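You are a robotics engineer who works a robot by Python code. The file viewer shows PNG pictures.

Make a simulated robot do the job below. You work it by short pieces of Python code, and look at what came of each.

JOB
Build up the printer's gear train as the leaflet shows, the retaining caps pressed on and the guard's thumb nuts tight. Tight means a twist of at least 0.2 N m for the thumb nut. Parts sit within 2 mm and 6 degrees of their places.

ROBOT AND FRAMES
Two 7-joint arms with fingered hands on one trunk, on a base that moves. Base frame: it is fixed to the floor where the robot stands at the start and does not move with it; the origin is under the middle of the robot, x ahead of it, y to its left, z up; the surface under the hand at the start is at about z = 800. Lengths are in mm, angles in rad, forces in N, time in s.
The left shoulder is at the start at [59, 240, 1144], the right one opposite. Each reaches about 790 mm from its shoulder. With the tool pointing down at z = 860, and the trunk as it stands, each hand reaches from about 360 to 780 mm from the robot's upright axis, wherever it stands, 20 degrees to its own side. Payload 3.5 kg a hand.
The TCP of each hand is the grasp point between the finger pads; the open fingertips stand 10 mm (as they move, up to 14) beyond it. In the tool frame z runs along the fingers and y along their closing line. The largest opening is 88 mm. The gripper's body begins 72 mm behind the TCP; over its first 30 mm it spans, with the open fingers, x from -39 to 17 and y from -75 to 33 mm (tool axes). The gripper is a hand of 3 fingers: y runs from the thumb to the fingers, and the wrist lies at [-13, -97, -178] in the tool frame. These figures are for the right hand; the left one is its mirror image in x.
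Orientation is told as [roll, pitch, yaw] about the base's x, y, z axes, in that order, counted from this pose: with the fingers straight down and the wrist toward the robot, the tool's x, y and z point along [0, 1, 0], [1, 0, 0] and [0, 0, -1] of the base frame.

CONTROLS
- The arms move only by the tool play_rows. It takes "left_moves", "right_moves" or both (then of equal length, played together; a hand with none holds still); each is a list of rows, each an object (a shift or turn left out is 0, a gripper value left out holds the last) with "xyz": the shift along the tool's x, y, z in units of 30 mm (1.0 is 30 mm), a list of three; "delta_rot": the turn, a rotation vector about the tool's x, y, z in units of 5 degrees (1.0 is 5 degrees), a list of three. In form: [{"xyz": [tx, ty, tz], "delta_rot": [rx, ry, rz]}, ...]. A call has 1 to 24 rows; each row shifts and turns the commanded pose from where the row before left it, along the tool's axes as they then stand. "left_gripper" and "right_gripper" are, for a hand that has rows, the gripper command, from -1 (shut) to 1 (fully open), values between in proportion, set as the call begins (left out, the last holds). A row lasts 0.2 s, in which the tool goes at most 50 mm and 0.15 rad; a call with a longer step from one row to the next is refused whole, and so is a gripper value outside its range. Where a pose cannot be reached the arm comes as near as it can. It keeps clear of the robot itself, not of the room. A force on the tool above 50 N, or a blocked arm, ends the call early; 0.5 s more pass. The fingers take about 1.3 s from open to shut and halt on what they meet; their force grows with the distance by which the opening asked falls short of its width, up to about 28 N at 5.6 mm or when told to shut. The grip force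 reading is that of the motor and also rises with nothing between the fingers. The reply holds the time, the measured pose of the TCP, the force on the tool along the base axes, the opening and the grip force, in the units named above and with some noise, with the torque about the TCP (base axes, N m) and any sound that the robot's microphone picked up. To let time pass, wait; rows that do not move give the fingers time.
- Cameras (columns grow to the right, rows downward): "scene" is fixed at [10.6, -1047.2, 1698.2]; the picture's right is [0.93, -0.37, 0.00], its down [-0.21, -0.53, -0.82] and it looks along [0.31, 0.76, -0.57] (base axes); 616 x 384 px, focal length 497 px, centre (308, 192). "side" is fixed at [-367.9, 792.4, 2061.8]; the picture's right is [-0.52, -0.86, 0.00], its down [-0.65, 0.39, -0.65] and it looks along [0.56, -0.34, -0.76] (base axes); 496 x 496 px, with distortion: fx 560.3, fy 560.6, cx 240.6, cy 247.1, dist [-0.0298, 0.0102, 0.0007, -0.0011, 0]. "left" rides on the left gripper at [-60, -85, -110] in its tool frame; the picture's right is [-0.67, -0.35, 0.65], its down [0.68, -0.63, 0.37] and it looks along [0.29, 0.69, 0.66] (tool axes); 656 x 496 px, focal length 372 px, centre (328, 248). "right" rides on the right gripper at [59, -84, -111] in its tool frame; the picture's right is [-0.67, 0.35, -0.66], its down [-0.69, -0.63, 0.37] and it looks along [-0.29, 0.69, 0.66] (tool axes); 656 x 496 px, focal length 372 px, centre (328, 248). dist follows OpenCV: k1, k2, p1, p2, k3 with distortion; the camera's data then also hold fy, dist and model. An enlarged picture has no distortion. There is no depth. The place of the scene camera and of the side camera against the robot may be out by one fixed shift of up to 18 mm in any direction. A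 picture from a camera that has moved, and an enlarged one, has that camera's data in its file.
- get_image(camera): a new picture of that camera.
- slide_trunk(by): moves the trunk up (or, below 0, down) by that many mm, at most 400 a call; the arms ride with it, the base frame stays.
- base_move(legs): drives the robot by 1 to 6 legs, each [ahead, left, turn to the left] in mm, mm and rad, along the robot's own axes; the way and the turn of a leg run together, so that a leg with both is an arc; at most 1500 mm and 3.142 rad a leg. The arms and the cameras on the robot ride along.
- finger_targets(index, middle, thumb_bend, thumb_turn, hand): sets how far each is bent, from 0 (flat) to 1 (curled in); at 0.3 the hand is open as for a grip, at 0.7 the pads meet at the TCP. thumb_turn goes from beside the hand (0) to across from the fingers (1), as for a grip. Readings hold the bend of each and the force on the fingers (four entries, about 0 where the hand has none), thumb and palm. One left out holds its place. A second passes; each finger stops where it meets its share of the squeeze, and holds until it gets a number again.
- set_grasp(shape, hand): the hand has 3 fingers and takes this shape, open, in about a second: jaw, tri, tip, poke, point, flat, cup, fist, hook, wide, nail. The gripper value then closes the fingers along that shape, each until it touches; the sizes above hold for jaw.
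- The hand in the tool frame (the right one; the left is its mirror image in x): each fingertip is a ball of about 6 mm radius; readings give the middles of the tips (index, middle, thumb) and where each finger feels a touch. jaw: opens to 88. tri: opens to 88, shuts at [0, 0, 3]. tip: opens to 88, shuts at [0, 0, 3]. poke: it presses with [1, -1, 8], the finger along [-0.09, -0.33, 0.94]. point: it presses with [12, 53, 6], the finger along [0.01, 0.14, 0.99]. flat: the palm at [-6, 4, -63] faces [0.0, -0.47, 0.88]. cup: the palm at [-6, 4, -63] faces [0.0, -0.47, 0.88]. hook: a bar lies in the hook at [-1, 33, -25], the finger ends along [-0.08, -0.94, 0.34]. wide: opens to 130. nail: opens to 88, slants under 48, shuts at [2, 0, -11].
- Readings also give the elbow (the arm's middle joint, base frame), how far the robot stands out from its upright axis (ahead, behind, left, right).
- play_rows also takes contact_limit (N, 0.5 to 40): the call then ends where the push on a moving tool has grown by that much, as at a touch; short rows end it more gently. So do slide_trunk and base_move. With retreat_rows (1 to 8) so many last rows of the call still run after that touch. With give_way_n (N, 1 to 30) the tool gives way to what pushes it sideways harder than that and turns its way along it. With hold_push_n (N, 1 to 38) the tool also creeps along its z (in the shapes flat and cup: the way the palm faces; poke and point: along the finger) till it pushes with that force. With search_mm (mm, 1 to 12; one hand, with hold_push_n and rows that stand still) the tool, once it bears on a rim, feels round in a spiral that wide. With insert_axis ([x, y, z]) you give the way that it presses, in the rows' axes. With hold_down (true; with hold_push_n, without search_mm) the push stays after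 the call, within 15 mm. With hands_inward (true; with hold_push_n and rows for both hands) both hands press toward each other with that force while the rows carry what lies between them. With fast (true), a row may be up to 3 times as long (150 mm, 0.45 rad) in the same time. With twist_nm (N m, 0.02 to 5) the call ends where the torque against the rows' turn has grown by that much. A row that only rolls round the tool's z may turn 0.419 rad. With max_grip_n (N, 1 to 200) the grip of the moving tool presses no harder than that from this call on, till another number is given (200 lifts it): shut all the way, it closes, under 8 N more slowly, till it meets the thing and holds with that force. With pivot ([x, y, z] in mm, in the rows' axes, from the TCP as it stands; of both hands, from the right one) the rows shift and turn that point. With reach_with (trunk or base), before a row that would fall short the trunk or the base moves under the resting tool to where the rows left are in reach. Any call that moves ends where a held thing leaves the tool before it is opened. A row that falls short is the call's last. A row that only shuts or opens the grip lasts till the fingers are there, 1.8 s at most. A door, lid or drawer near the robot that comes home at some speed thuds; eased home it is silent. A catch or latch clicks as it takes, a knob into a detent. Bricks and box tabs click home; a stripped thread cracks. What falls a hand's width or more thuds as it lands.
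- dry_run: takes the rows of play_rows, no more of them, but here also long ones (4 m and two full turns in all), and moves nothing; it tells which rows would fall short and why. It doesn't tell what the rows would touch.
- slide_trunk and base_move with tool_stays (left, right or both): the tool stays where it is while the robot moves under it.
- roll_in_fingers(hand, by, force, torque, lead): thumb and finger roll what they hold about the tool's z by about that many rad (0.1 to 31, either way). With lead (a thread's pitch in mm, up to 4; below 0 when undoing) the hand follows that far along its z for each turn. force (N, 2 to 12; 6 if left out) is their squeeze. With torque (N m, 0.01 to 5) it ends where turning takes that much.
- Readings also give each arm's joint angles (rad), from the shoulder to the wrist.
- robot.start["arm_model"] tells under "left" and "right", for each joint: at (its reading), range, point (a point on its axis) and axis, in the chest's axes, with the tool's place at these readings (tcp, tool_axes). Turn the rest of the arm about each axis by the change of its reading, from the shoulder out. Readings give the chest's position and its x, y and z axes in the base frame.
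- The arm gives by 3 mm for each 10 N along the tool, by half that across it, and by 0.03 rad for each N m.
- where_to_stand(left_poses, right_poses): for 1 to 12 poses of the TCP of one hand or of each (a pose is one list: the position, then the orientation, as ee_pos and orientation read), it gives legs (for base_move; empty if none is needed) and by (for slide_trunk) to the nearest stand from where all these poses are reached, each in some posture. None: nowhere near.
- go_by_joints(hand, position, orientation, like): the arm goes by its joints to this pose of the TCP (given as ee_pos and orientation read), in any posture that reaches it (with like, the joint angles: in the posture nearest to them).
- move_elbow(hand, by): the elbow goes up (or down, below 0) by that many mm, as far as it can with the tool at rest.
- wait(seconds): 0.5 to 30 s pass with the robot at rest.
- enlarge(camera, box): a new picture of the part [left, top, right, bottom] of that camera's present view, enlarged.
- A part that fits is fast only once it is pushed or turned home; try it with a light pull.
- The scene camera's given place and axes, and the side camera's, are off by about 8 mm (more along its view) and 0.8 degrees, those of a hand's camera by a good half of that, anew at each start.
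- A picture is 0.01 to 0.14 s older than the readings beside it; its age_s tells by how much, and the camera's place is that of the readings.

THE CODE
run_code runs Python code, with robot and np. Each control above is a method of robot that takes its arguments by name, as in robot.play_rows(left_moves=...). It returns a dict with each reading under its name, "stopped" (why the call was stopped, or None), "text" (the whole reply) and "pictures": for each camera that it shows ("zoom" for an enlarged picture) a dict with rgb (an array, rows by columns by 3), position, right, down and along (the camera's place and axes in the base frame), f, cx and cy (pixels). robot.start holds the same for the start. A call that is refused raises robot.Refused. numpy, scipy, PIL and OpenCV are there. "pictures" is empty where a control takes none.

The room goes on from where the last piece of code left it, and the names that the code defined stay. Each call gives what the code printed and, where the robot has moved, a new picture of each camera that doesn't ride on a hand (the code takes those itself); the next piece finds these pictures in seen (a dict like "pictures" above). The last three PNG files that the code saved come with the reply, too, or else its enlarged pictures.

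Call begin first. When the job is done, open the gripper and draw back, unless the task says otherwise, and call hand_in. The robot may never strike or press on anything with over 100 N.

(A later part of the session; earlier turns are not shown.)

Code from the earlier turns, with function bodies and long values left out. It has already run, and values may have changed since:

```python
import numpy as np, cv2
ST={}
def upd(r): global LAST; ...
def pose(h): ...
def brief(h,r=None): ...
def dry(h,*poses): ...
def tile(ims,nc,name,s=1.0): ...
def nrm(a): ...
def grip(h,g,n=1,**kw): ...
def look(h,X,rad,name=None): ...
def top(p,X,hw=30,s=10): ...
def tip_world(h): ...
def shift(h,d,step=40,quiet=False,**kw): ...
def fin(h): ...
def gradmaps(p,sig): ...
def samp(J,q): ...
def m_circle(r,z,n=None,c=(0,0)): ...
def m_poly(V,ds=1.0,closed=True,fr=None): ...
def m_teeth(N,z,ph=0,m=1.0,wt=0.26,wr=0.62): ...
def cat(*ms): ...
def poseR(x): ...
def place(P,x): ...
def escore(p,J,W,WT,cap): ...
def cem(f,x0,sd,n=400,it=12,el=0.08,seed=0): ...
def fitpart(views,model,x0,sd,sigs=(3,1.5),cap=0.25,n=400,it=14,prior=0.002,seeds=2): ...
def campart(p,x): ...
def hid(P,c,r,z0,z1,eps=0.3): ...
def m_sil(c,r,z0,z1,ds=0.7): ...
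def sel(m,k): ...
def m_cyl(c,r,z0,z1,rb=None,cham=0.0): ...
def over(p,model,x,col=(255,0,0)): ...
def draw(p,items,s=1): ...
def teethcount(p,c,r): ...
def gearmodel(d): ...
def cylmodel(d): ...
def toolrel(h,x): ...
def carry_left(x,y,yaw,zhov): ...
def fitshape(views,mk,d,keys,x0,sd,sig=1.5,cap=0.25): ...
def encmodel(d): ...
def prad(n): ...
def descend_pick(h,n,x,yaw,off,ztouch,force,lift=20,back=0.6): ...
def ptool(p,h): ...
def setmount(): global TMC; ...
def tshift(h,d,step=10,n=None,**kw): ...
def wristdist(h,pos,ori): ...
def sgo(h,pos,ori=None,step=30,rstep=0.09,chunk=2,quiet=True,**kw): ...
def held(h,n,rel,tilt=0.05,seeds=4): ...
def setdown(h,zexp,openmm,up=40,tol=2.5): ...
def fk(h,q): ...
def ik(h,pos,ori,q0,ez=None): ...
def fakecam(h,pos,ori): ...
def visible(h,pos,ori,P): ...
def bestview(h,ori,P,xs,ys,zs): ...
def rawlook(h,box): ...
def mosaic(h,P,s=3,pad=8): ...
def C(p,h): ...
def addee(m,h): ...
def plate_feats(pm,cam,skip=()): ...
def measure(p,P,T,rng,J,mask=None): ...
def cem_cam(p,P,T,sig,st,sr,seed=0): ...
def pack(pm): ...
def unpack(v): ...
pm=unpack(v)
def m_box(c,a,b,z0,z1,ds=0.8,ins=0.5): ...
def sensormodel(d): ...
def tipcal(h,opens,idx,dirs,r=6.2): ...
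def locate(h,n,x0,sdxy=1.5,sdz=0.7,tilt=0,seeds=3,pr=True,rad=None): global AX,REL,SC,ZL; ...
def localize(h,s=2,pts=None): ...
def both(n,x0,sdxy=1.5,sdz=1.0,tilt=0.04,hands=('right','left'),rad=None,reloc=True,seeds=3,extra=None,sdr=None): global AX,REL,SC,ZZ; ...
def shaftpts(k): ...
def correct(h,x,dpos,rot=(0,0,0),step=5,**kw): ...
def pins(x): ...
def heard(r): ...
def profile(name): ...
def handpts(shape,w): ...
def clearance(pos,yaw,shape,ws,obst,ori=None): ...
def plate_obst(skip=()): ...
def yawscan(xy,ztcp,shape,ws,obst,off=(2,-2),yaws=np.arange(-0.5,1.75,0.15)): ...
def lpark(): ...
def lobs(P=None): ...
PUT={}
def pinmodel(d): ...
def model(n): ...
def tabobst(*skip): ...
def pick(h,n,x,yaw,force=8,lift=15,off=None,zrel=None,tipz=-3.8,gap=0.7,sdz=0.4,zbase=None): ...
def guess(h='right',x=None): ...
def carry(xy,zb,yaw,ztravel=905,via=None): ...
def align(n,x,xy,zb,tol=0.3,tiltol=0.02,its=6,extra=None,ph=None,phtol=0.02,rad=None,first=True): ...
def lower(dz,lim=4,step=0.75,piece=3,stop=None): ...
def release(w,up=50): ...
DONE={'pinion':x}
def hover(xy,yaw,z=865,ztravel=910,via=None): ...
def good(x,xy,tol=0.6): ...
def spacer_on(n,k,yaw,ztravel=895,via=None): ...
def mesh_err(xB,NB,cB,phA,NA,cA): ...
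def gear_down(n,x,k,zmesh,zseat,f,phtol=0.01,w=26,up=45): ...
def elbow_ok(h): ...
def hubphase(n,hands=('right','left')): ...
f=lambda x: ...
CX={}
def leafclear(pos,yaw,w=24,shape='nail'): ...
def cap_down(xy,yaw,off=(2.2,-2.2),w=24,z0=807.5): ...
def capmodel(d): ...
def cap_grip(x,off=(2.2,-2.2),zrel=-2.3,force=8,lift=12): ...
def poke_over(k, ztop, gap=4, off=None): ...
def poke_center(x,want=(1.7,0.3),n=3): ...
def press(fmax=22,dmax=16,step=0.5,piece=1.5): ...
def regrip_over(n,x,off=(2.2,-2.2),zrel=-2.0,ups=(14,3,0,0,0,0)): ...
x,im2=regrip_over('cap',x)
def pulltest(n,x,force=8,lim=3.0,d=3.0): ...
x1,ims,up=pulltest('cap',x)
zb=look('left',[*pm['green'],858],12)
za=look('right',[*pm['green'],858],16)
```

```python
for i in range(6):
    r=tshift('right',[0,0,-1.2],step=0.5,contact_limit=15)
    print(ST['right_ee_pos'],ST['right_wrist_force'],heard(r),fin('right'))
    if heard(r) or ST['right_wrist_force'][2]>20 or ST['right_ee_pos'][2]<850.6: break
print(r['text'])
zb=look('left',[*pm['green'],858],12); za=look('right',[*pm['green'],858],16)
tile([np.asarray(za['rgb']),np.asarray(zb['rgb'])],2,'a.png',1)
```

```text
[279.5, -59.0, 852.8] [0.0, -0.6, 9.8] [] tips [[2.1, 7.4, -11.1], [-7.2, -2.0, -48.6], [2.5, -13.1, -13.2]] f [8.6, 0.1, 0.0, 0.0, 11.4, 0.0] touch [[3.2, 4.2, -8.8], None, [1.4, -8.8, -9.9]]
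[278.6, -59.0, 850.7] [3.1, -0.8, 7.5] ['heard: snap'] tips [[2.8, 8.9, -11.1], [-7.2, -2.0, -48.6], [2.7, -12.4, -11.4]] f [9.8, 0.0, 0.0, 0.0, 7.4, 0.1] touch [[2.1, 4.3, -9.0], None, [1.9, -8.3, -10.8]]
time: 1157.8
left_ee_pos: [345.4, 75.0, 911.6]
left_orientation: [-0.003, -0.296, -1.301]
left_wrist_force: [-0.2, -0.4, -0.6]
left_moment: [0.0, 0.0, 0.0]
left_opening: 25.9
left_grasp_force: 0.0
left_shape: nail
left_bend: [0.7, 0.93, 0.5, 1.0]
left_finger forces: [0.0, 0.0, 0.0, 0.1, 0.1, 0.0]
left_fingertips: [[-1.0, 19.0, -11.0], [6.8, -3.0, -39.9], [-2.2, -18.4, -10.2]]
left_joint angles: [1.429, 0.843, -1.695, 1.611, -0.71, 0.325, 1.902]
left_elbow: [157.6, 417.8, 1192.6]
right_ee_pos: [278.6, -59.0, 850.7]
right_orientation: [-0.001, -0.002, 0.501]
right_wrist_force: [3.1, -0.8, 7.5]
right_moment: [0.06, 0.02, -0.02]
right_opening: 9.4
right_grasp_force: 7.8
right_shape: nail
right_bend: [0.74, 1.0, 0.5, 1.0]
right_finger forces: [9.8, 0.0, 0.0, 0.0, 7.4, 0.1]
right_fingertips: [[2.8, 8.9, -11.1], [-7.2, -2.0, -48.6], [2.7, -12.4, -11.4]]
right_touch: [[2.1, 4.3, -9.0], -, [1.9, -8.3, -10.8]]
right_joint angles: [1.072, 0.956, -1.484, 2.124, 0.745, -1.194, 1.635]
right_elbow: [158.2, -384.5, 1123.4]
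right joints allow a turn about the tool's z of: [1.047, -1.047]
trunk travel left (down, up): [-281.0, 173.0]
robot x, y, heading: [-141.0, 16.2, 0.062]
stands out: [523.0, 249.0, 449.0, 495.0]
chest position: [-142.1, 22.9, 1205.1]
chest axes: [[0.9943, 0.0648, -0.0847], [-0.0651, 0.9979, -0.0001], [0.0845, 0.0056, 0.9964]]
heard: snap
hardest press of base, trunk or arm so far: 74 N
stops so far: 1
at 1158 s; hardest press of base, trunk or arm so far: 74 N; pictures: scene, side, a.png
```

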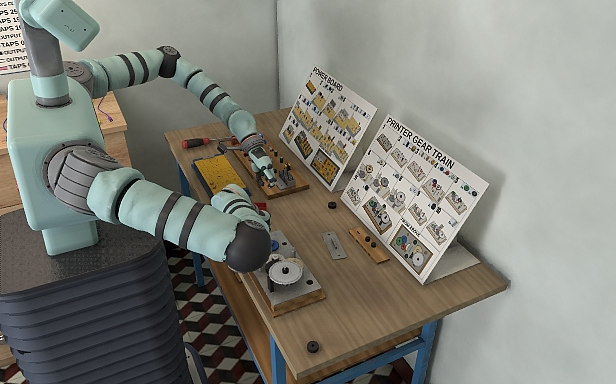

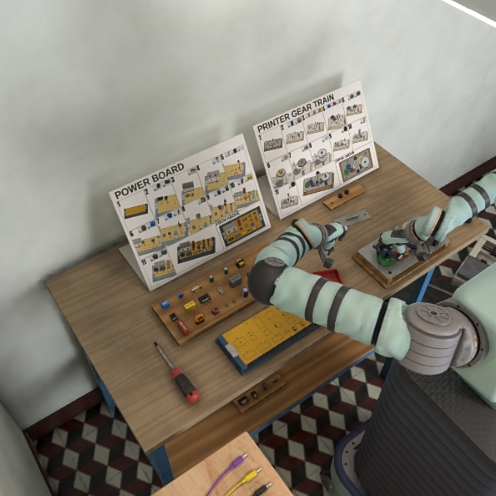

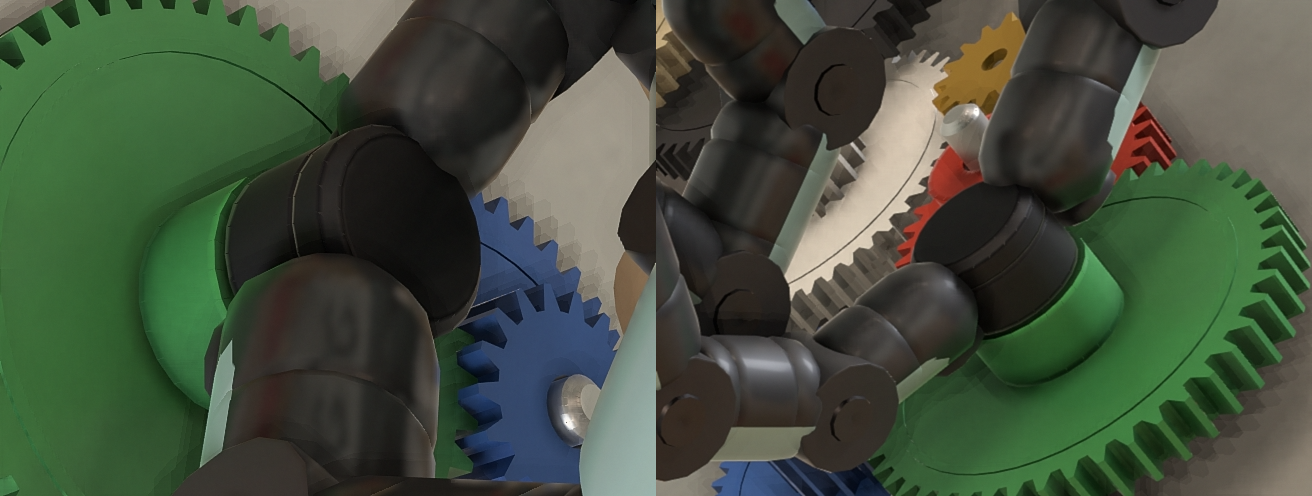

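```python
for i in range(8):
    r=tshift('right',[0,0,0.8],step=0.4); upd(robot.wait(seconds=0.5)); print(ST['right_ee_pos'],ST['right_wrist_force'],heard(r))
    if ST['right_wrist_force'][2]<-2.2: break
zb=look('left',[*pm['green'],858],12); print(fin('right'))
print(release(24,45))
x,ims=both('cap',[*pm['green'],854.3,0,0,0],0.4,0.6,0.02,seeds=4); DONE['capG']=x
tile([np.asarray(zb['rgb'])]+ims,3,'a.png',0.7)
PUT['capG']=(*pm['green'][:2],7,864.3)
```

```text
[278.5, -59.0, 850.6] [1.9, -0.2, 7.3] []
[278.7, -59.0, 850.7] [0.3, -0.6, 6.1] []
[279.4, -60.3, 850.3] [2.5, -0.3, 5.0] []
[279.4, -60.1, 850.3] [1.9, 0.4, 5.4] []
[278.8, -59.9, 851.2] [1.3, 1.9, 2.6] []
[278.8, -59.9, 851.4] [1.5, 1.7, 1.4] []
[277.9, -60.5, 852.0] [0.9, 1.4, 0.6] []
[278.4, -58.5, 852.6] [1.1, 0.0, 0.5] []
tips [[2.8, 7.9, -10.3], [-7.2, -2.0, -48.6], [2.1, -13.6, -11.1]] f [7.3, 0.0, 0.1, 0.0, 6.4, 0.1] touch [[1.8, 4.7, -8.8], None, [2.3, -8.9, -10.1]]
True
cap [275.19 -59.   854.64] [0.004 0.011 0.   ] score 0.71 in tool [ 3.12 -2.13 43.71] loc r 0.73/151 l 0.45/448
at 1171 s; hardest press of base, trunk or arm so far: 74 N; pictures: scene, side, a.png
```

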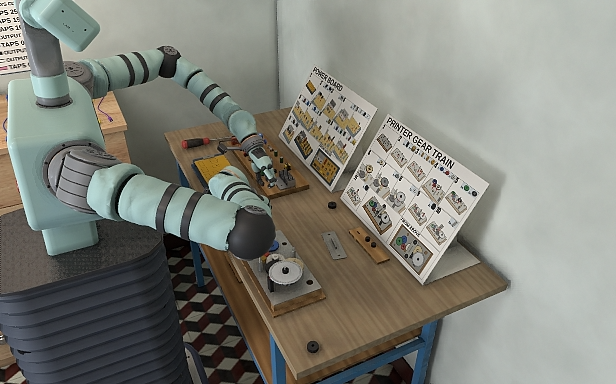

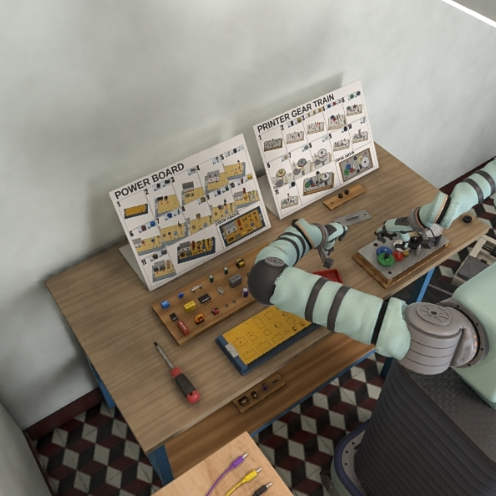

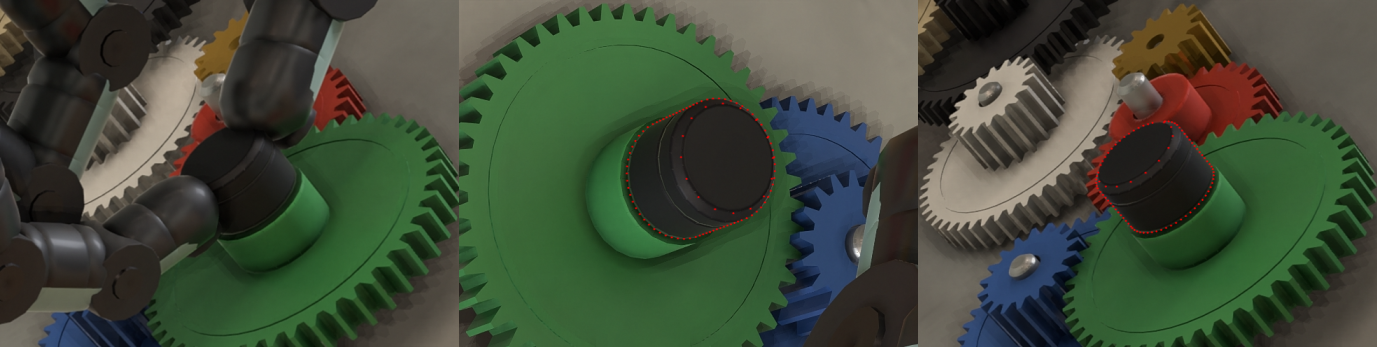

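```python
def pulltest(xy,zc,force=8,lim=2.5,n=8):
    za=look('left',[*xy[:2],zc],12)
    grip('right',-1,8,max_grip_n=force); upd(robot.wait(seconds=0.5)); print('gripped',ST['right_ee_pos'],ST['right_wrist_force'],fin('right'))
    for i in range(n):
        r=tshift('right',[0,0,0.9],step=0.45); upd(robot.wait(seconds=0.5))
        print('  up',ST['right_ee_pos'],ST['right_wrist_force'],heard(r),ST['right_opening'])
        if ST['right_wrist_force'][2]<-lim: break
    zb=look('left',[*xy[:2],zc],12)
    return [np.asarray(za['rgb']),np.asarray(zb['rgb'])]
x1,_=regrip_over('cap',x,zrel=-3.0)
ims=pulltest(pm['green'],858,n=5); tile(ims,2,'a.png',1)
```

```text
cap [275.26 -59.05 854.55] [0.004 0.011 0.   ] score 0.65 in tool [ 2.47 -2.13 10.68] loc r 0.71/150 l 0.39/448
cap [275.19 -58.98 854.66] [0.004 0.011 0.   ] score 0.65 in tool [ 1.89 -2.79 -0.24] loc r 0.72/150 l 0.39/448
cap [275.25 -59.01 854.55] [0.004 0.011 0.   ] score 0.70 in tool [ 1.61 -1.73 -2.54] loc r 0.71/150 l 0.40/448
cap [275.29 -59.   854.62] [0.004 0.011 0.   ] score 0.68 in tool [ 2.01 -2.2  -2.86] loc r 0.73/150 l 0.38/448
gripped [276.1, -58.2, 852.0] [1.0, 1.3, 0.0] tips [[2.6, 8.9, -10.4], [-6.8, -1.9, -49.7], [2.3, -12.9, -11.5]] f [6.6, 0.0, 0.1, 0.0, 5.8, 0.0] touch [[1.7, 4.6, -9.3], None, [1.5, -7.9, -10.9]]
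  up [276.2, -58.1, 852.3] [0.0, -0.4, -0.3] [] 9.2
  up [276.2, -58.1, 852.3] [0.5, -0.9, -0.9] [] 9.2
  up [278.4, -58.4, 853.9] [1.4, 0.6, -0.9] [] 9.2
  up [277.7, -58.5, 854.8] [2.3, -1.5, -2.2] [] 8.7
  up [277.9, -60.1, 854.7] [1.5, 0.4, -2.2] [] 8.4
at 1183 s; hardest press of base, trunk or arm so far: 74 N; pictures: scene, side, a.png
```

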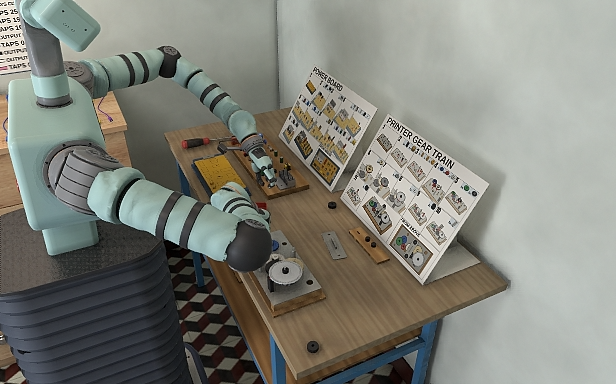

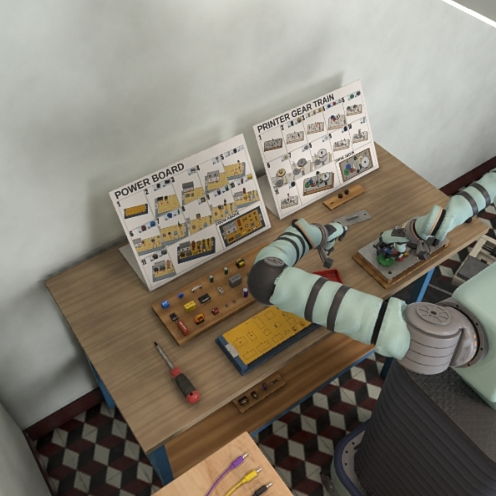

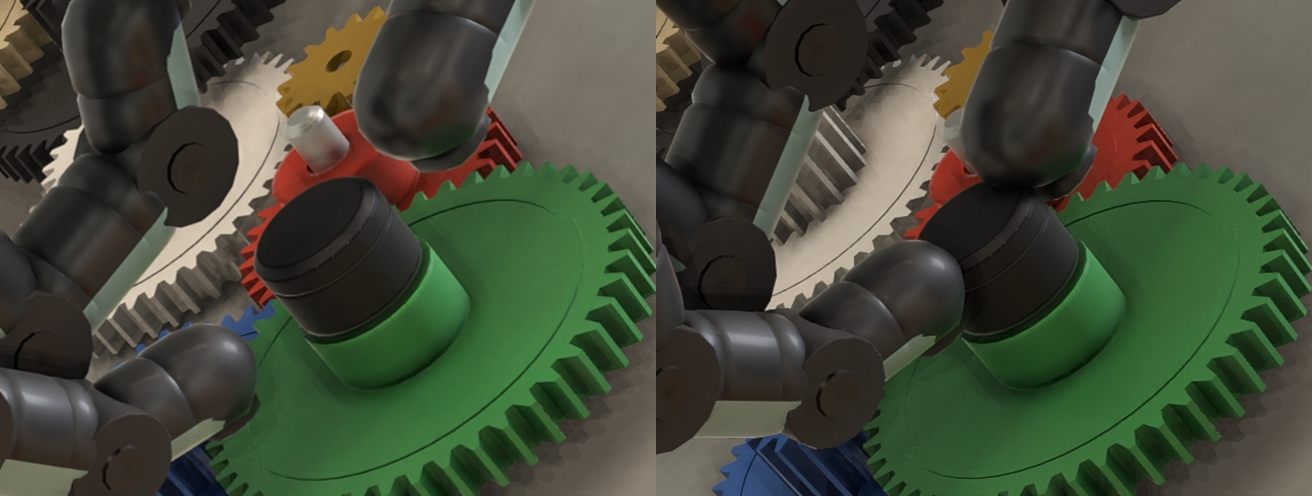

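```python
print(release(24,45)); print(lpark())
p=pose('right')[0]
print(sgo('right',[p[0],p[1],905],None,chunk=4),sgo('right',[380,-90,905],[0,0,0.5],chunk=4),sgo('right',[500,-140,880],[0,0,0.6],chunk=4))
r=robot.slide_trunk(by=-130,tool_stays='both'); upd(r); print(r['stopped'],ST['left_elbow'],ST['right_elbow'],ST['chest position'])
x,ims=cap_down(CX[0],0.92); tile(ims,2,'a.png',0.9); print(brief('right'),fin('right'))
```

```text
True
True
True True True
None [31.7, 490.2, 1258.4] [211.4, -397.3, 1109.4] [-92.1, 25.3, 1068.5]
cap [ 569.56 -127.27  806.99] [0. 0. 0.] score 0.66 in tool [ 4.17 -2.35 14.35] [ 0.004 -0.007]
cap [ 570.23 -128.31  806.39] [0. 0. 0.] score 0.58 in tool [ 2.95 -2.41  6.71] [ 0.003 -0.007]
cap [ 569.18 -127.05  807.09] [0. 0. 0.] score 0.60 in tool [ 1.12 -1.54 -0.58] [ 0.005 -0.006]
cap [ 569.31 -128.73  807.75] [0. 0. 0.] score 0.63 in tool [ 1.5  -2.24 -2.4 ] [ 0.003 -0.008]
right t=1205.2 pos [571.5, -125.9, 804.3] ori [0.002, 0.007, 0.925] F [-0.4, -0.5, 0.0] M [-0.03, 0.01, 0.0] open 24.9 grip 0.0 stop=None tips [[2.2, 17.8, -11.3], [-7.0, -2.8, -39.9], [1.9, -19.4, -11.6]] f [0.0, 0.0, 0.1, 0.0, 0.0, 0.1] touch None
at 1205 s; hardest press of base, trunk or arm so far: 74 N; pictures: scene, side, a.png
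```

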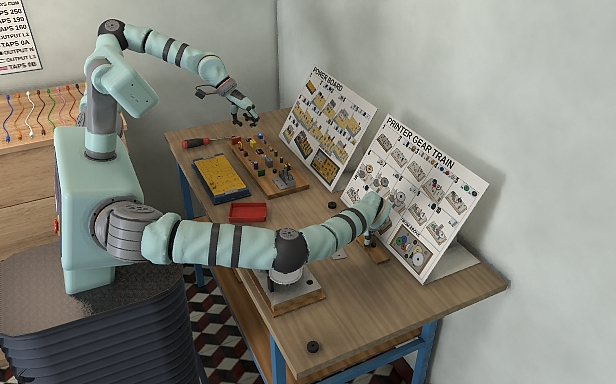

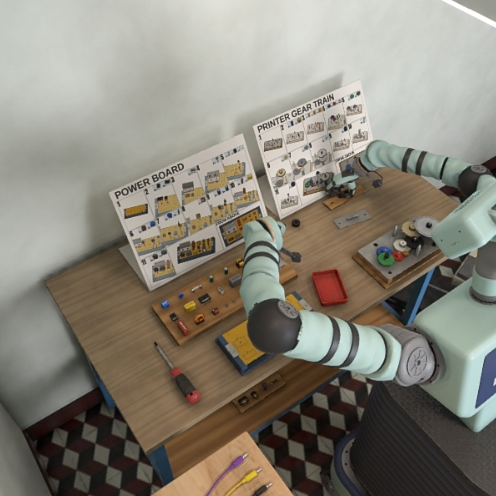

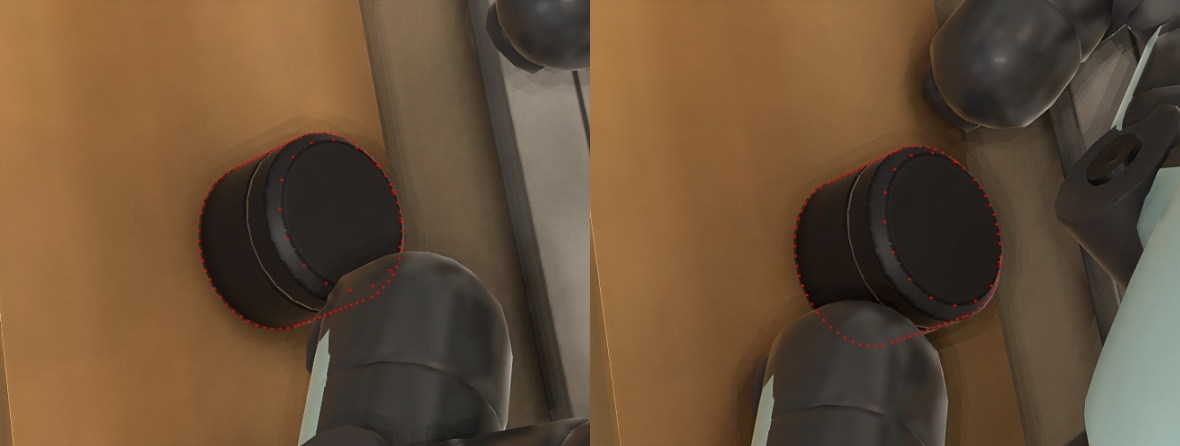

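```python
x,ims=cap_grip(x,off=(1.8,-2.2),zrel=-3.4,force=7); tile(ims,2,'a.png',0.9)
```

```text
cap [ 569.21 -128.78  807.83] [0. 0. 0.] score 0.64 in tool [ 1.55 -2.33 -2.48] [ 0.003 -0.008]
cap [ 570.06 -127.3   806.62] [0. 0. 0.] score 0.65 in tool [ 2.12 -2.36 -3.54] [ 0.004 -0.007]
F [0.3, 0.1, -0.7] open 9.9 tips [[3.6, 9.9, -11.4], [-6.3, -2.8, -48.5], [1.4, -12.7, -11.9]] f [5.4, 0.0, 0.1, 0.0, 5.3, 0.1] touch [[2.3, 5.6, -10.1], None, [2.3, -7.4, -11.3]]
right t=1209.3 pos [572.5, -127.4, 816.6] ori [0.002, 0.007, 0.925] F [-0.2, -0.1, 0.8] M [-0.01, 0.0, 0.02] open 9.9 grip 7.5 stop=None []
cap [ 571.77 -127.5   820.72] [-0.04   0.024  0.   ] score 0.47 in tool [ 2.14 -1.36 -3.78] [0.008 0.039]
tips [[3.6, 9.9, -11.4], [-7.3, -2.4, -48.9], [1.4, -12.7, -11.9]] f [5.3, 0.0, 0.0, 0.0, 5.3, 0.1] touch [[2.8, 6.0, -9.8], None, [2.4, -7.7, -11.2]]
at 1209 s; hardest press of base, trunk or arm so far: 74 N; pictures: scene, side, a.png
```

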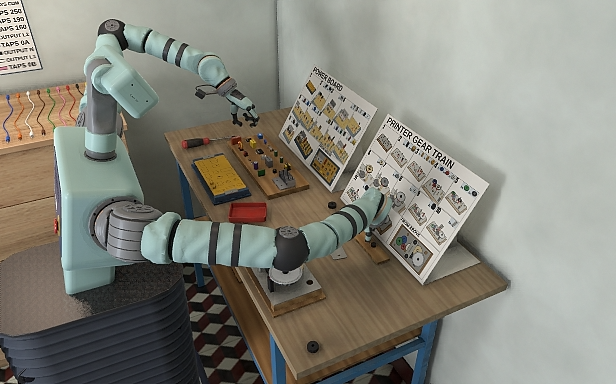

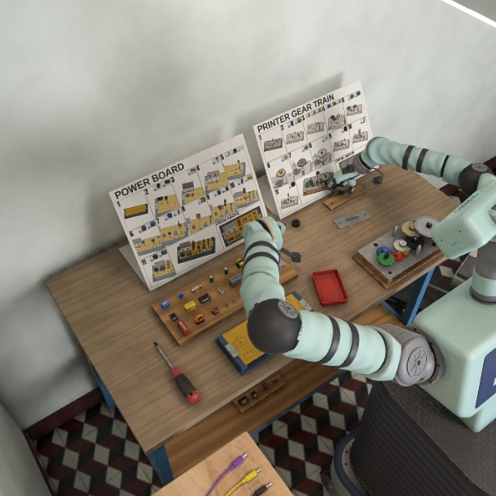

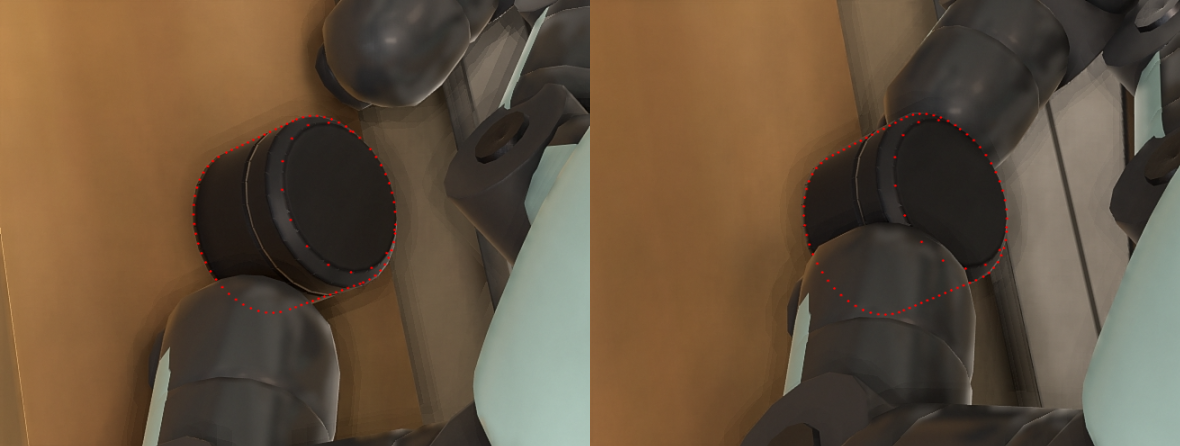

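```python
ob=plate_obst(('red','redhub')); yawscan(pm['red'][:2],841.5,'nail',(8,22),ob,yaws=np.arange(-0.5,1.3,0.1))
print(sgo('right',[562,-131,845],None,chunk=5,step=12), sgo('right',[440,-150,850],[0,0,0.5],chunk=4,step=25),fin('right'))
r=robot.slide_trunk(by=130,tool_stays='both'); upd(r); print(r['stopped'],ST['left_elbow'],ST['right_elbow'],ST['chest position'])
x=guess(); x,a=locate('right','cap',x,1,0.7,0.05,seeds=4); print(fin('right'))
```

```text
-0.50:6.2(whitehub) -0.40:8.1(redg) -0.30:8.1(redg) -0.20:8.1(redg) -0.10:8.1(redg) -0.00:8.1(redg) 0.10:6.0(bluehub) 0.20:3.4(bluehub) 0.30:1.0(bluehub) 0.40:-0.5(bluehub) 0.50:-1.1(bluehub) 0.60:-1.4(bluehub) 0.70:-1.4(bluehub) 0.80:-1.4(bluehub) 0.90:-1.1(bluehub) 1.00:-0.5(bluehub) 1.10:-0.4(greeng) 1.20:-1.1(capG)
True True tips [[3.3, 9.0, -10.7], [-7.3, -2.4, -48.9], [2.8, -13.4, -12.0]] f [5.6, 0.0, 0.0, 0.0, 5.7, 0.1] touch [[2.0, 5.2, -9.2], None, [2.3, -8.4, -11.2]]
None [70.5, 478.5, 1344.7] [178.3, -380.1, 1171.2] [-141.8, 21.7, 1203.8]
cap [ 436.86 -150.35  853.87] [-0.036  0.092  0.   ] score 0.55 in tool [ 2.82 -3.09 -4.48] [-0.008  0.096]
tips [[3.3, 9.0, -10.7], [-7.3, -2.4, -48.9], [0.9, -12.5, -11.9]] f [6.7, 0.1, 0.0, 0.0, 6.5, 0.0] touch [[2.2, 4.9, -8.1], None, [1.9, -8.3, -10.6]]
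at 1215 s; hardest press of base, trunk or arm so far: 74 N; pictures: scene, side, 3311_zoom.png
```

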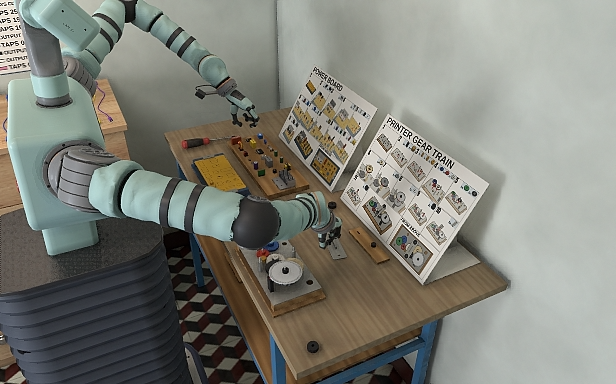

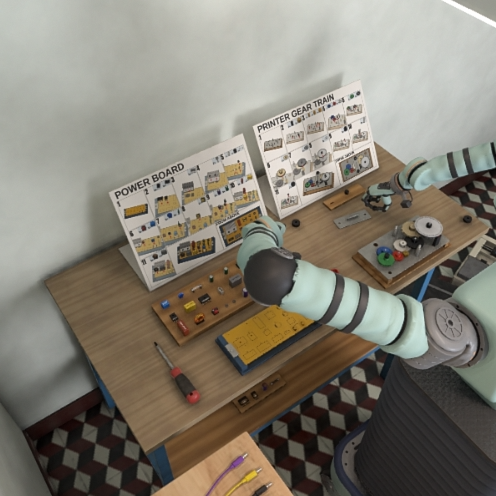

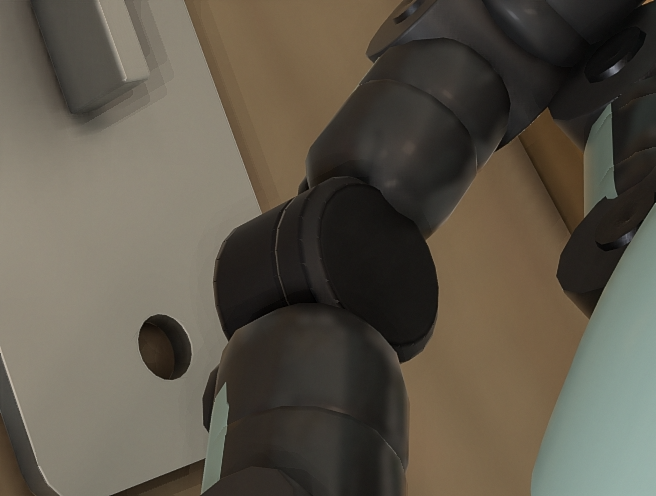

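```python
print(dry('right',([380,-110,895],[0,0,0.2]),([274,-102,895],[0,0,0.05]),([274,-102,841],[0,0,0.05])).split('\n')[0])
ok=carry(pm['red'],857,0.05,ztravel=892,via=[(380,-100,0.2)]); print(ok,brief('right'),ST['right_joint angles'],ST['right_elbow'])
if ok:
    x=guess(); x,ims=both('cap',x,1.5,1,0.07,extra=shaftpts('red'),seeds=5)
    x,ims=align('cap',x,pm['red'],853.3,extra=shaftpts('red'),tol=0.4,tiltol=0.04,first=False,its=4); tile(ims,2,'a.png',0.9); print(fin('right'),brief('right'))
```

```text
every row is in reach
tips [[3.2, 8.1, -10.1], [-7.3, -2.4, -48.9], [3.0, -12.8, -11.3]] f [5.1, 0.0, 0.1, 0.0, 5.1, 0.1] touch [[2.6, 5.1, -7.7], None, [3.0, -9.1, -8.9]]
True right t=1224.9 pos [273.4, -104.8, 853.6] ori [0.0, 0.001, 0.051] F [-0.1, -0.2, 0.8] M [0.02, -0.01, -0.01] open 6.8 grip 6.0 stop=None [1.114, 0.983, -1.571, 2.206, 0.829, -1.562, 2.227] [161.5, -391.0, 1135.7]
cap [ 270.02 -102.09  855.45] [0.116 0.116 0.   ] score 0.43 in tool [ 4.39 -3.04 -3.92] loc r 0.68/293 l 0.46/448
cap [ 272.6  -101.33  853.37] [0.005 0.005 0.   ] score 0.46 in tool [ 4.4  -2.93 -3.71] loc r 0.68/271 l 0.44/448
cap [ 272.58 -101.34  853.42] [0.008 0.009 0.   ] score 0.45 in tool [ 4.41 -2.95 -3.75] loc r 0.67/271 l 0.44/448
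cap [ 271.7  -102.29  853.59] [0.006 0.009 0.   ] score 0.47 in tool [ 4.32 -2.76 -3.59] loc r 0.68/270 l 0.45/448
cap [ 271.75 -101.93  853.15] [0.005 0.011 0.   ] score 0.47 in tool [ 4.38 -2.87 -3.71] loc r 0.68/270 l 0.45/448
left over [-0.06 -0.12 -0.15] [0.005 0.011]
tips [[3.2, 8.4, -9.7], [-7.3, -2.4, -48.9], [1.5, -10.7, -11.6]] f [5.7, 0.0, 0.1, 0.1, 5.4, 0.0] touch [[2.2, 6.1, -7.8], None, [2.8, -8.6, -8.2]] right t=1227.8 pos [274.5, -105.4, 851.2] ori [-0.121, -0.106, 0.059] F [-0.2, 0.4, -0.5] M [0.0, 0.01, -0.02] open 6.8 grip 6.8 stop=None
at 1228 s; hardest press of base, trunk or arm so far: 74 N; pictures: scene, side, a.png
```

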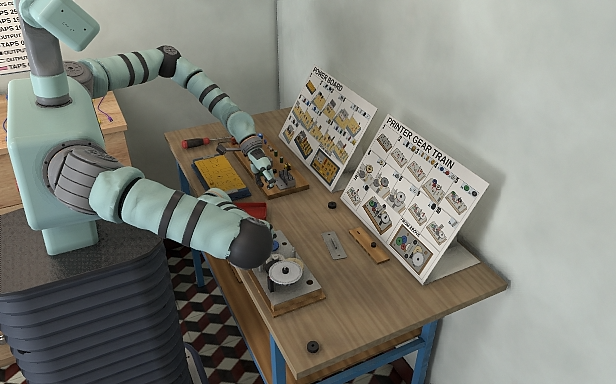

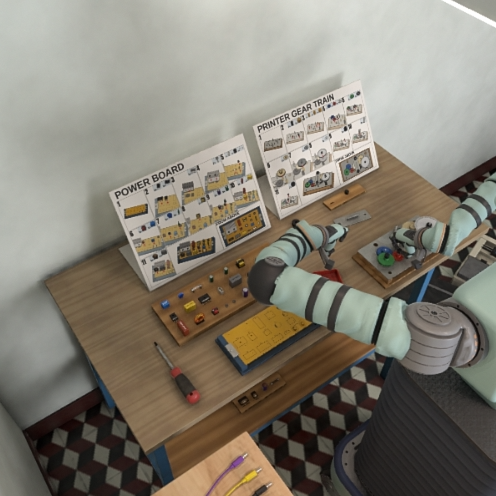

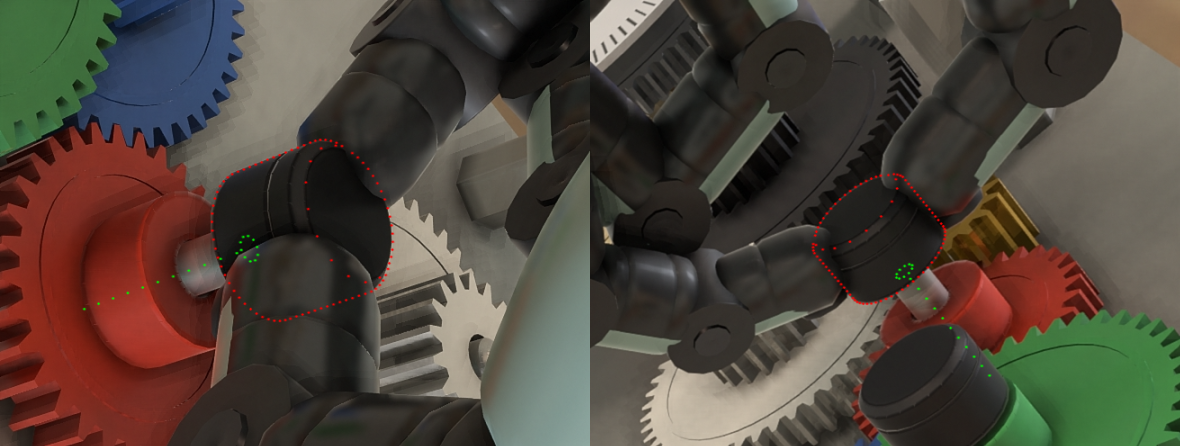

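```python
z0=x[2]; dz=lower(7,lim=3,step=0.6,piece=3.5); x[2]=z0-dz
x,ims=both('cap',x,0.8,0.8,0.04,extra=shaftpts('red'),seeds=4)
def pinchpush(zmin,fmax=16,n=10):
    for i in range(n):
        r=tshift('right',[0,0,-1.2],step=0.5,contact_limit=15)
        print(ST['right_ee_pos'],ST['right_wrist_force'],heard(r),ST['right_opening'],ST['right_finger forces'])
        if heard(r): return True
        if ST['right_wrist_force'][2]>fmax or ST['right_ee_pos'][2]<zmin: return False
if x[2]<848.5: snap=pinchpush(841.2); print(snap)
x[2]=845.5; x,im2=both('cap',x,0.5,0.8,0.04,extra=shaftpts('red'),seeds=4); tile(ims+im2,2,'a.png',0.8)
```

```text
cmd 3.5 z 848.2 F [-0.6, -0.8, 0.7] [] 
  cmd 7.0 z 843.2 F [-0.6, 0.6, -0.6] [] 
cap [ 271.77 -101.63  845.84] [ 0.007 -0.03   0.   ] score 0.45 in tool [ 4.37 -2.89 -3.6 ] loc r 0.66/276 l 0.45/448
[273.7, -105.9, 841.4] [0.7, 1.3, 2.2] [] 6.9 [7.7, 0.0, 0.0, 0.0, 5.6, 0.0]
[273.8, -105.7, 841.2] [1.1, -1.2, 2.8] [] 6.9 [7.4, 0.0, 0.0, 0.1, 6.8, 0.1]
[273.8, -105.5, 841.8] [0.7, -0.3, 4.3] [] 7.0 [6.8, 0.0, 0.1, 0.0, 5.7, 0.0]
[273.9, -105.2, 841.3] [-0.4, -1.1, 6.6] [] 7.8 [7.5, 0.0, 0.0, 0.0, 9.3, 0.0]
[274.4, -104.9, 839.7] [0.6, 0.6, 8.7] [] 7.8 [8.9, 0.1, 0.0, 0.1, 11.0, 0.0]
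False
cap [ 271.64 -101.8   845.19] [-0.03  -0.059  0.   ] score 0.47 in tool [ 4.45 -2.65 -6.13] loc r 0.64/276 l 0.42/448
at 1235 s; hardest press of base, trunk or arm so far: 74 N; pictures: scene, side, a.png
```

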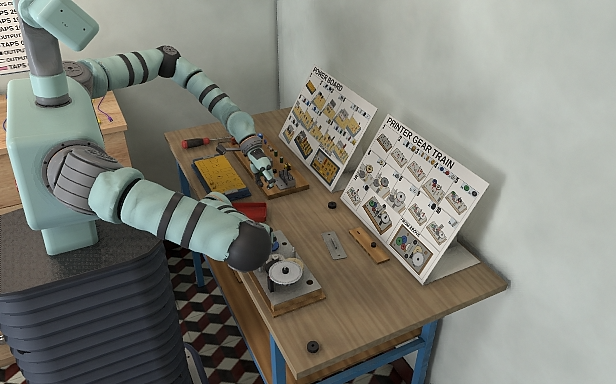

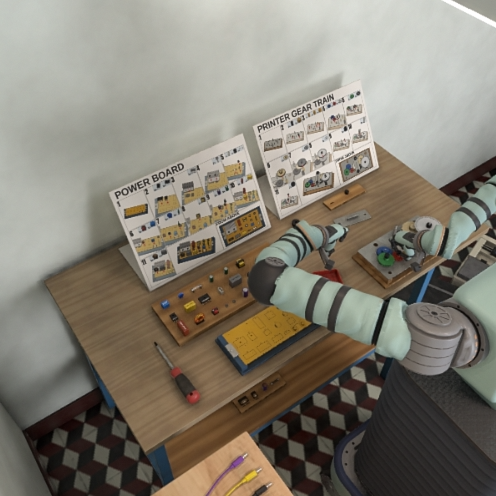

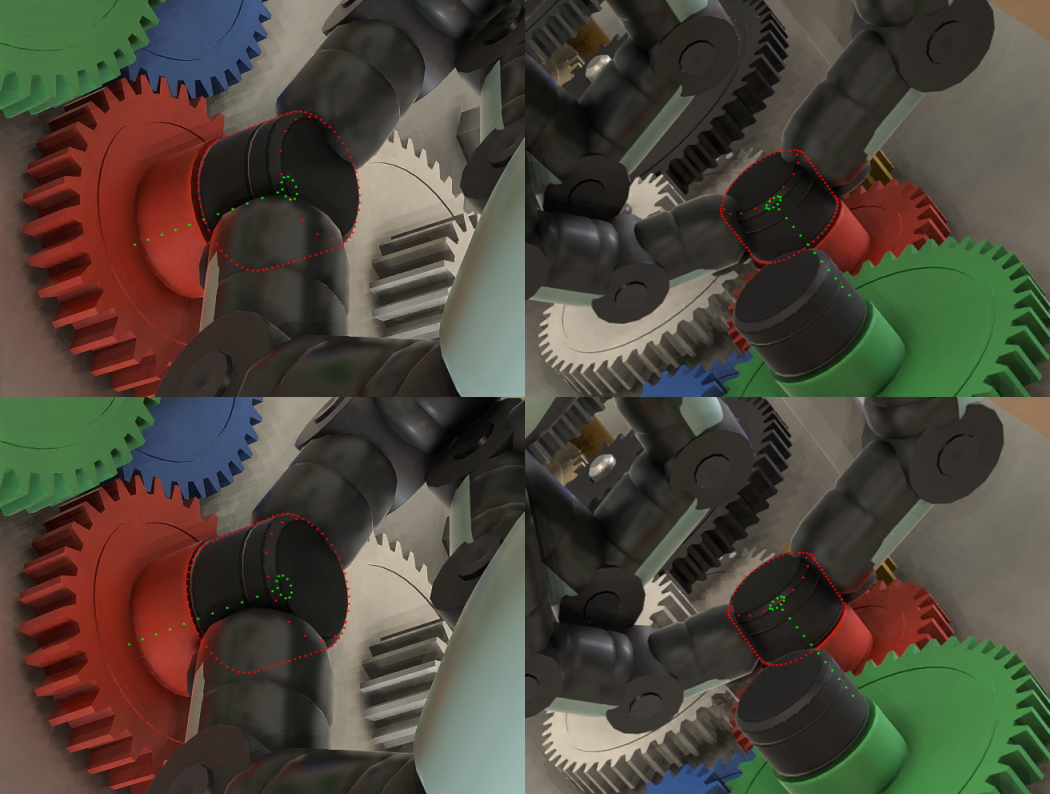

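```python
r=tshift('right',[0,0,2.5],step=0.8); print(heard(r),brief('right'))
print(release(22,20))
p=pose('right')[0]; sgo('right',p,[0,0,0.05],chunk=4)
x,ims=both('cap',[*pm['red'],845.4,0,0,0],0.4,0.6,0.02,seeds=4)
x1,im2=regrip_over('cap',x,off=(2.3,-2.2),zrel=-0.3,ups=(8,2,0,0,0,0))
grip('right',-1,8,max_grip_n=10); print(brief('right'),fin('right'))
snap=pinchpush(ST['right_ee_pos'][2]-3.5); print(snap)
x,im2=both('cap',x,0.5,0.8,0.04,seeds=4); tile(ims+im2,2,'a.png',0.8)
```

```text
[] right t=1236.2 pos [274.6, -105.2, 839.9] ori [-0.12, -0.107, 0.057] F [-0.6, -0.7, 5.2] M [0.06, 0.03, 0.02] open 7.7 grip 7.4 stop=None
True
cap [ 271.38 -101.52  845.32] [0.011 0.006 0.   ] score 0.74 in tool [ 4.16 -2.8  14.61] loc r 0.67/289 l 0.45/448
cap [ 271.36 -101.5   845.27] [0.011 0.006 0.   ] score 0.70 in tool [ 3.59 -2.87  7.  ] loc r 0.65/294 l 0.44/448
cap [ 271.36 -101.51  845.31] [0.011 0.006 0.   ] score 0.69 in tool [ 2.88 -3.09  2.43] loc r 0.61/305 l 0.43/448
cap [ 271.41 -101.5   845.41] [0.011 0.006 0.   ] score 0.71 in tool [ 1.92 -1.42 -1.62] loc r 0.61/304 l 0.43/448
cap [ 271.34 -101.45  845.36] [0.011 0.006 0.   ] score 0.71 in tool [ 3.06 -2.22 -0.91] loc r 0.60/304 l 0.43/448
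cap [ 271.36 -101.51  845.31] [0.011 0.006 0.   ] score 0.69 in tool [ 1.63 -2.77  0.02] loc r 0.59/304 l 0.44/448
cap [ 271.36 -101.52  845.27] [0.011 0.006 0.   ] score 0.69 in tool [ 1.62 -2.76  0.03] loc r 0.60/304 l 0.44/448
right t=1247.8 pos [273.4, -101.7, 845.5] ori [-0.002, 0.001, 0.051] F [2.6, 0.3, 2.1] M [0.01, 0.01, 0.0] open 9.3 grip 5.4 stop=None tips [[2.9, 8.6, -9.8], [-6.6, -3.6, -43.8], [2.0, -13.3, -12.0]] f [6.0, 0.0, 0.1, 0.0, 3.0, 0.0] touch [[1.5, 5.7, -6.3], None, [2.2, -7.7, -7.0]]
[273.7, -101.6, 845.3] [0.6, -1.0, 4.0] [] 9.3 [5.9, 0.0, 0.0, 0.1, 4.7, 0.0]
[273.6, -101.7, 845.1] [3.3, -0.4, 6.8] [] 9.2 [8.7, 0.0, 0.0, 0.1, 4.1, 0.0]
[272.1, -102.8, 846.4] [3.6, 1.2, 7.8] [] 10.0 [15.9, 0.0, 0.0, 0.0, 8.0, 0.0]
[272.2, -102.6, 846.2] [3.9, -1.1, 11.0] [] 10.3 [17.8, 0.0, 0.0, 0.0, 10.0, 0.1]
[272.4, -102.6, 845.9] [2.4, -0.8, 14.7] [] 10.7 [18.9, 0.0, 0.0, 0.0, 11.4, 0.1]
[273.2, -101.5, 846.2] [3.6, -1.6, 16.3] [] 11.1 [20.5, 0.1, 0.0, 0.0, 12.3, 0.0]
False
cap [ 271.27 -101.44  845.22] [0.028 0.032 0.   ] score 0.50 in tool [ 2.06 -3.03 -0.46] loc r 0.60/304 l 0.44/448
at 1253 s; hardest press of base, trunk or arm so far: 74 N; pictures: scene, side, a.png
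```

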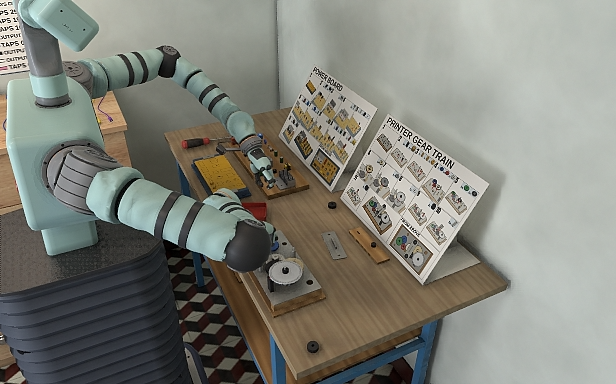

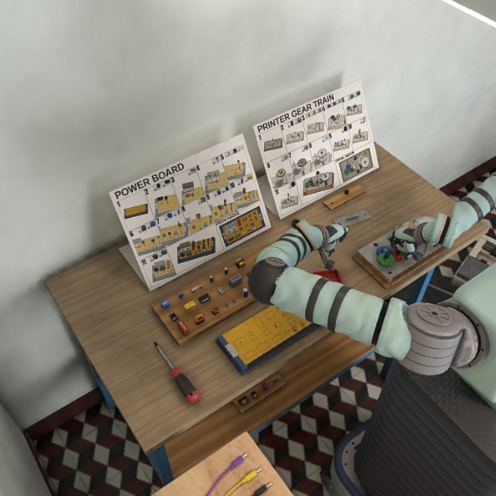

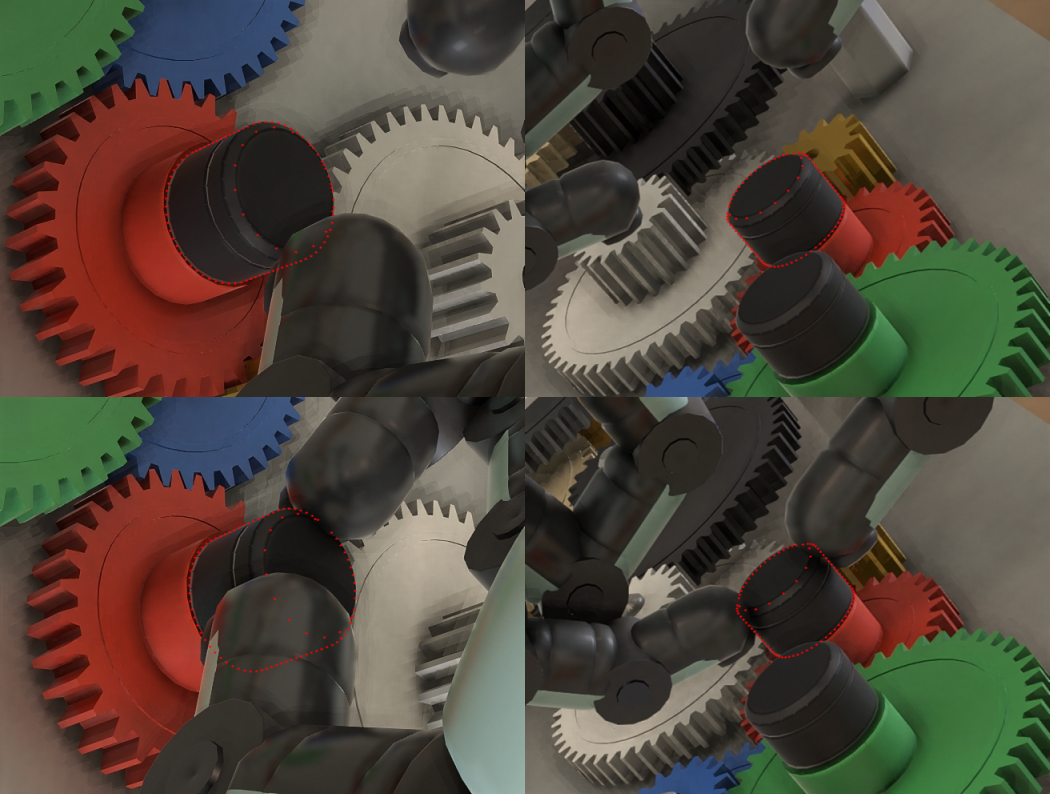

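```python
snap=False
for i in range(6):
    e=np.array(pm['red'][:2])-x[:2]; e=e/np.linalg.norm(e)*0.45
    r=tshift('right',[e[0],e[1],0],step=0.3); r2=robot.wait(seconds=0.5); upd(r2)
    print(ST['right_ee_pos'],ST['right_wrist_force'],heard(r),heard(r2),ST['right_finger forces'])
    if heard(r) or heard(r2): snap=True
    x,im2=both('cap',x,0.4,0.4,0.03,seeds=3)
    if snap: break
tile(im2,2,'a.png',0.9)
```

```text
[273.3, -101.6, 846.1] [-0.7, -1.2, 15.9] [] [] [19.9, 0.1, 0.1, 0.0, 14.1, 0.1]
cap [ 271.27 -101.49  845.32] [0.021 0.04  0.   ] score 0.48 in tool [ 2.05 -3.08 -0.56] loc r 0.61/304 l 0.44/448
[273.3, -101.6, 846.1] [0.0, -1.7, 17.0] [] [] [20.0, 0.1, 0.0, 0.0, 14.3, 0.1]
cap [ 271.29 -101.49  845.29] [0.021 0.04  0.   ] score 0.49 in tool [ 2.05 -3.06 -0.51] loc r 0.61/304 l 0.43/448
[273.3, -101.6, 846.1] [0.2, -0.7, 16.0] [] [] [20.2, 0.1, 0.0, 0.0, 14.4, 0.1]
cap [ 271.25 -101.47  845.28] [0.022 0.045 0.   ] score 0.49 in tool [ 2.08 -3.11 -0.53] loc r 0.61/304 l 0.43/448
[273.3, -101.6, 846.1] [-0.3, -2.2, 16.6] [] [] [20.3, 0.1, 0.0, 0.1, 14.3, 0.0]
cap [ 271.27 -101.49  845.27] [0.02  0.042 0.   ] score 0.50 in tool [ 2.06 -3.08 -0.52] loc r 0.61/304 l 0.43/448
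[273.4, -101.6, 846.1] [-2.2, -0.7, 17.3] [] [] [19.4, 0.1, 0.1, 0.1, 16.0, 0.0]
cap [ 271.31 -101.52  845.27] [0.02  0.041 0.   ] score 0.49 in tool [ 2.08 -3.12 -0.5 ] loc r 0.61/304 l 0.43/448
[273.4, -101.6, 846.1] [-2.6, -1.0, 16.9] [] [] [19.5, 0.1, 0.0, 0.1, 16.0, 0.0]
cap [ 271.2  -101.47  845.35] [0.021 0.046 0.   ] score 0.47 in tool [ 2.13 -3.24 -0.6 ] loc r 0.61/304 l 0.42/448
at 1260 s; hardest press of base, trunk or arm so far: 74 N; pictures: scene, side, a.png
```

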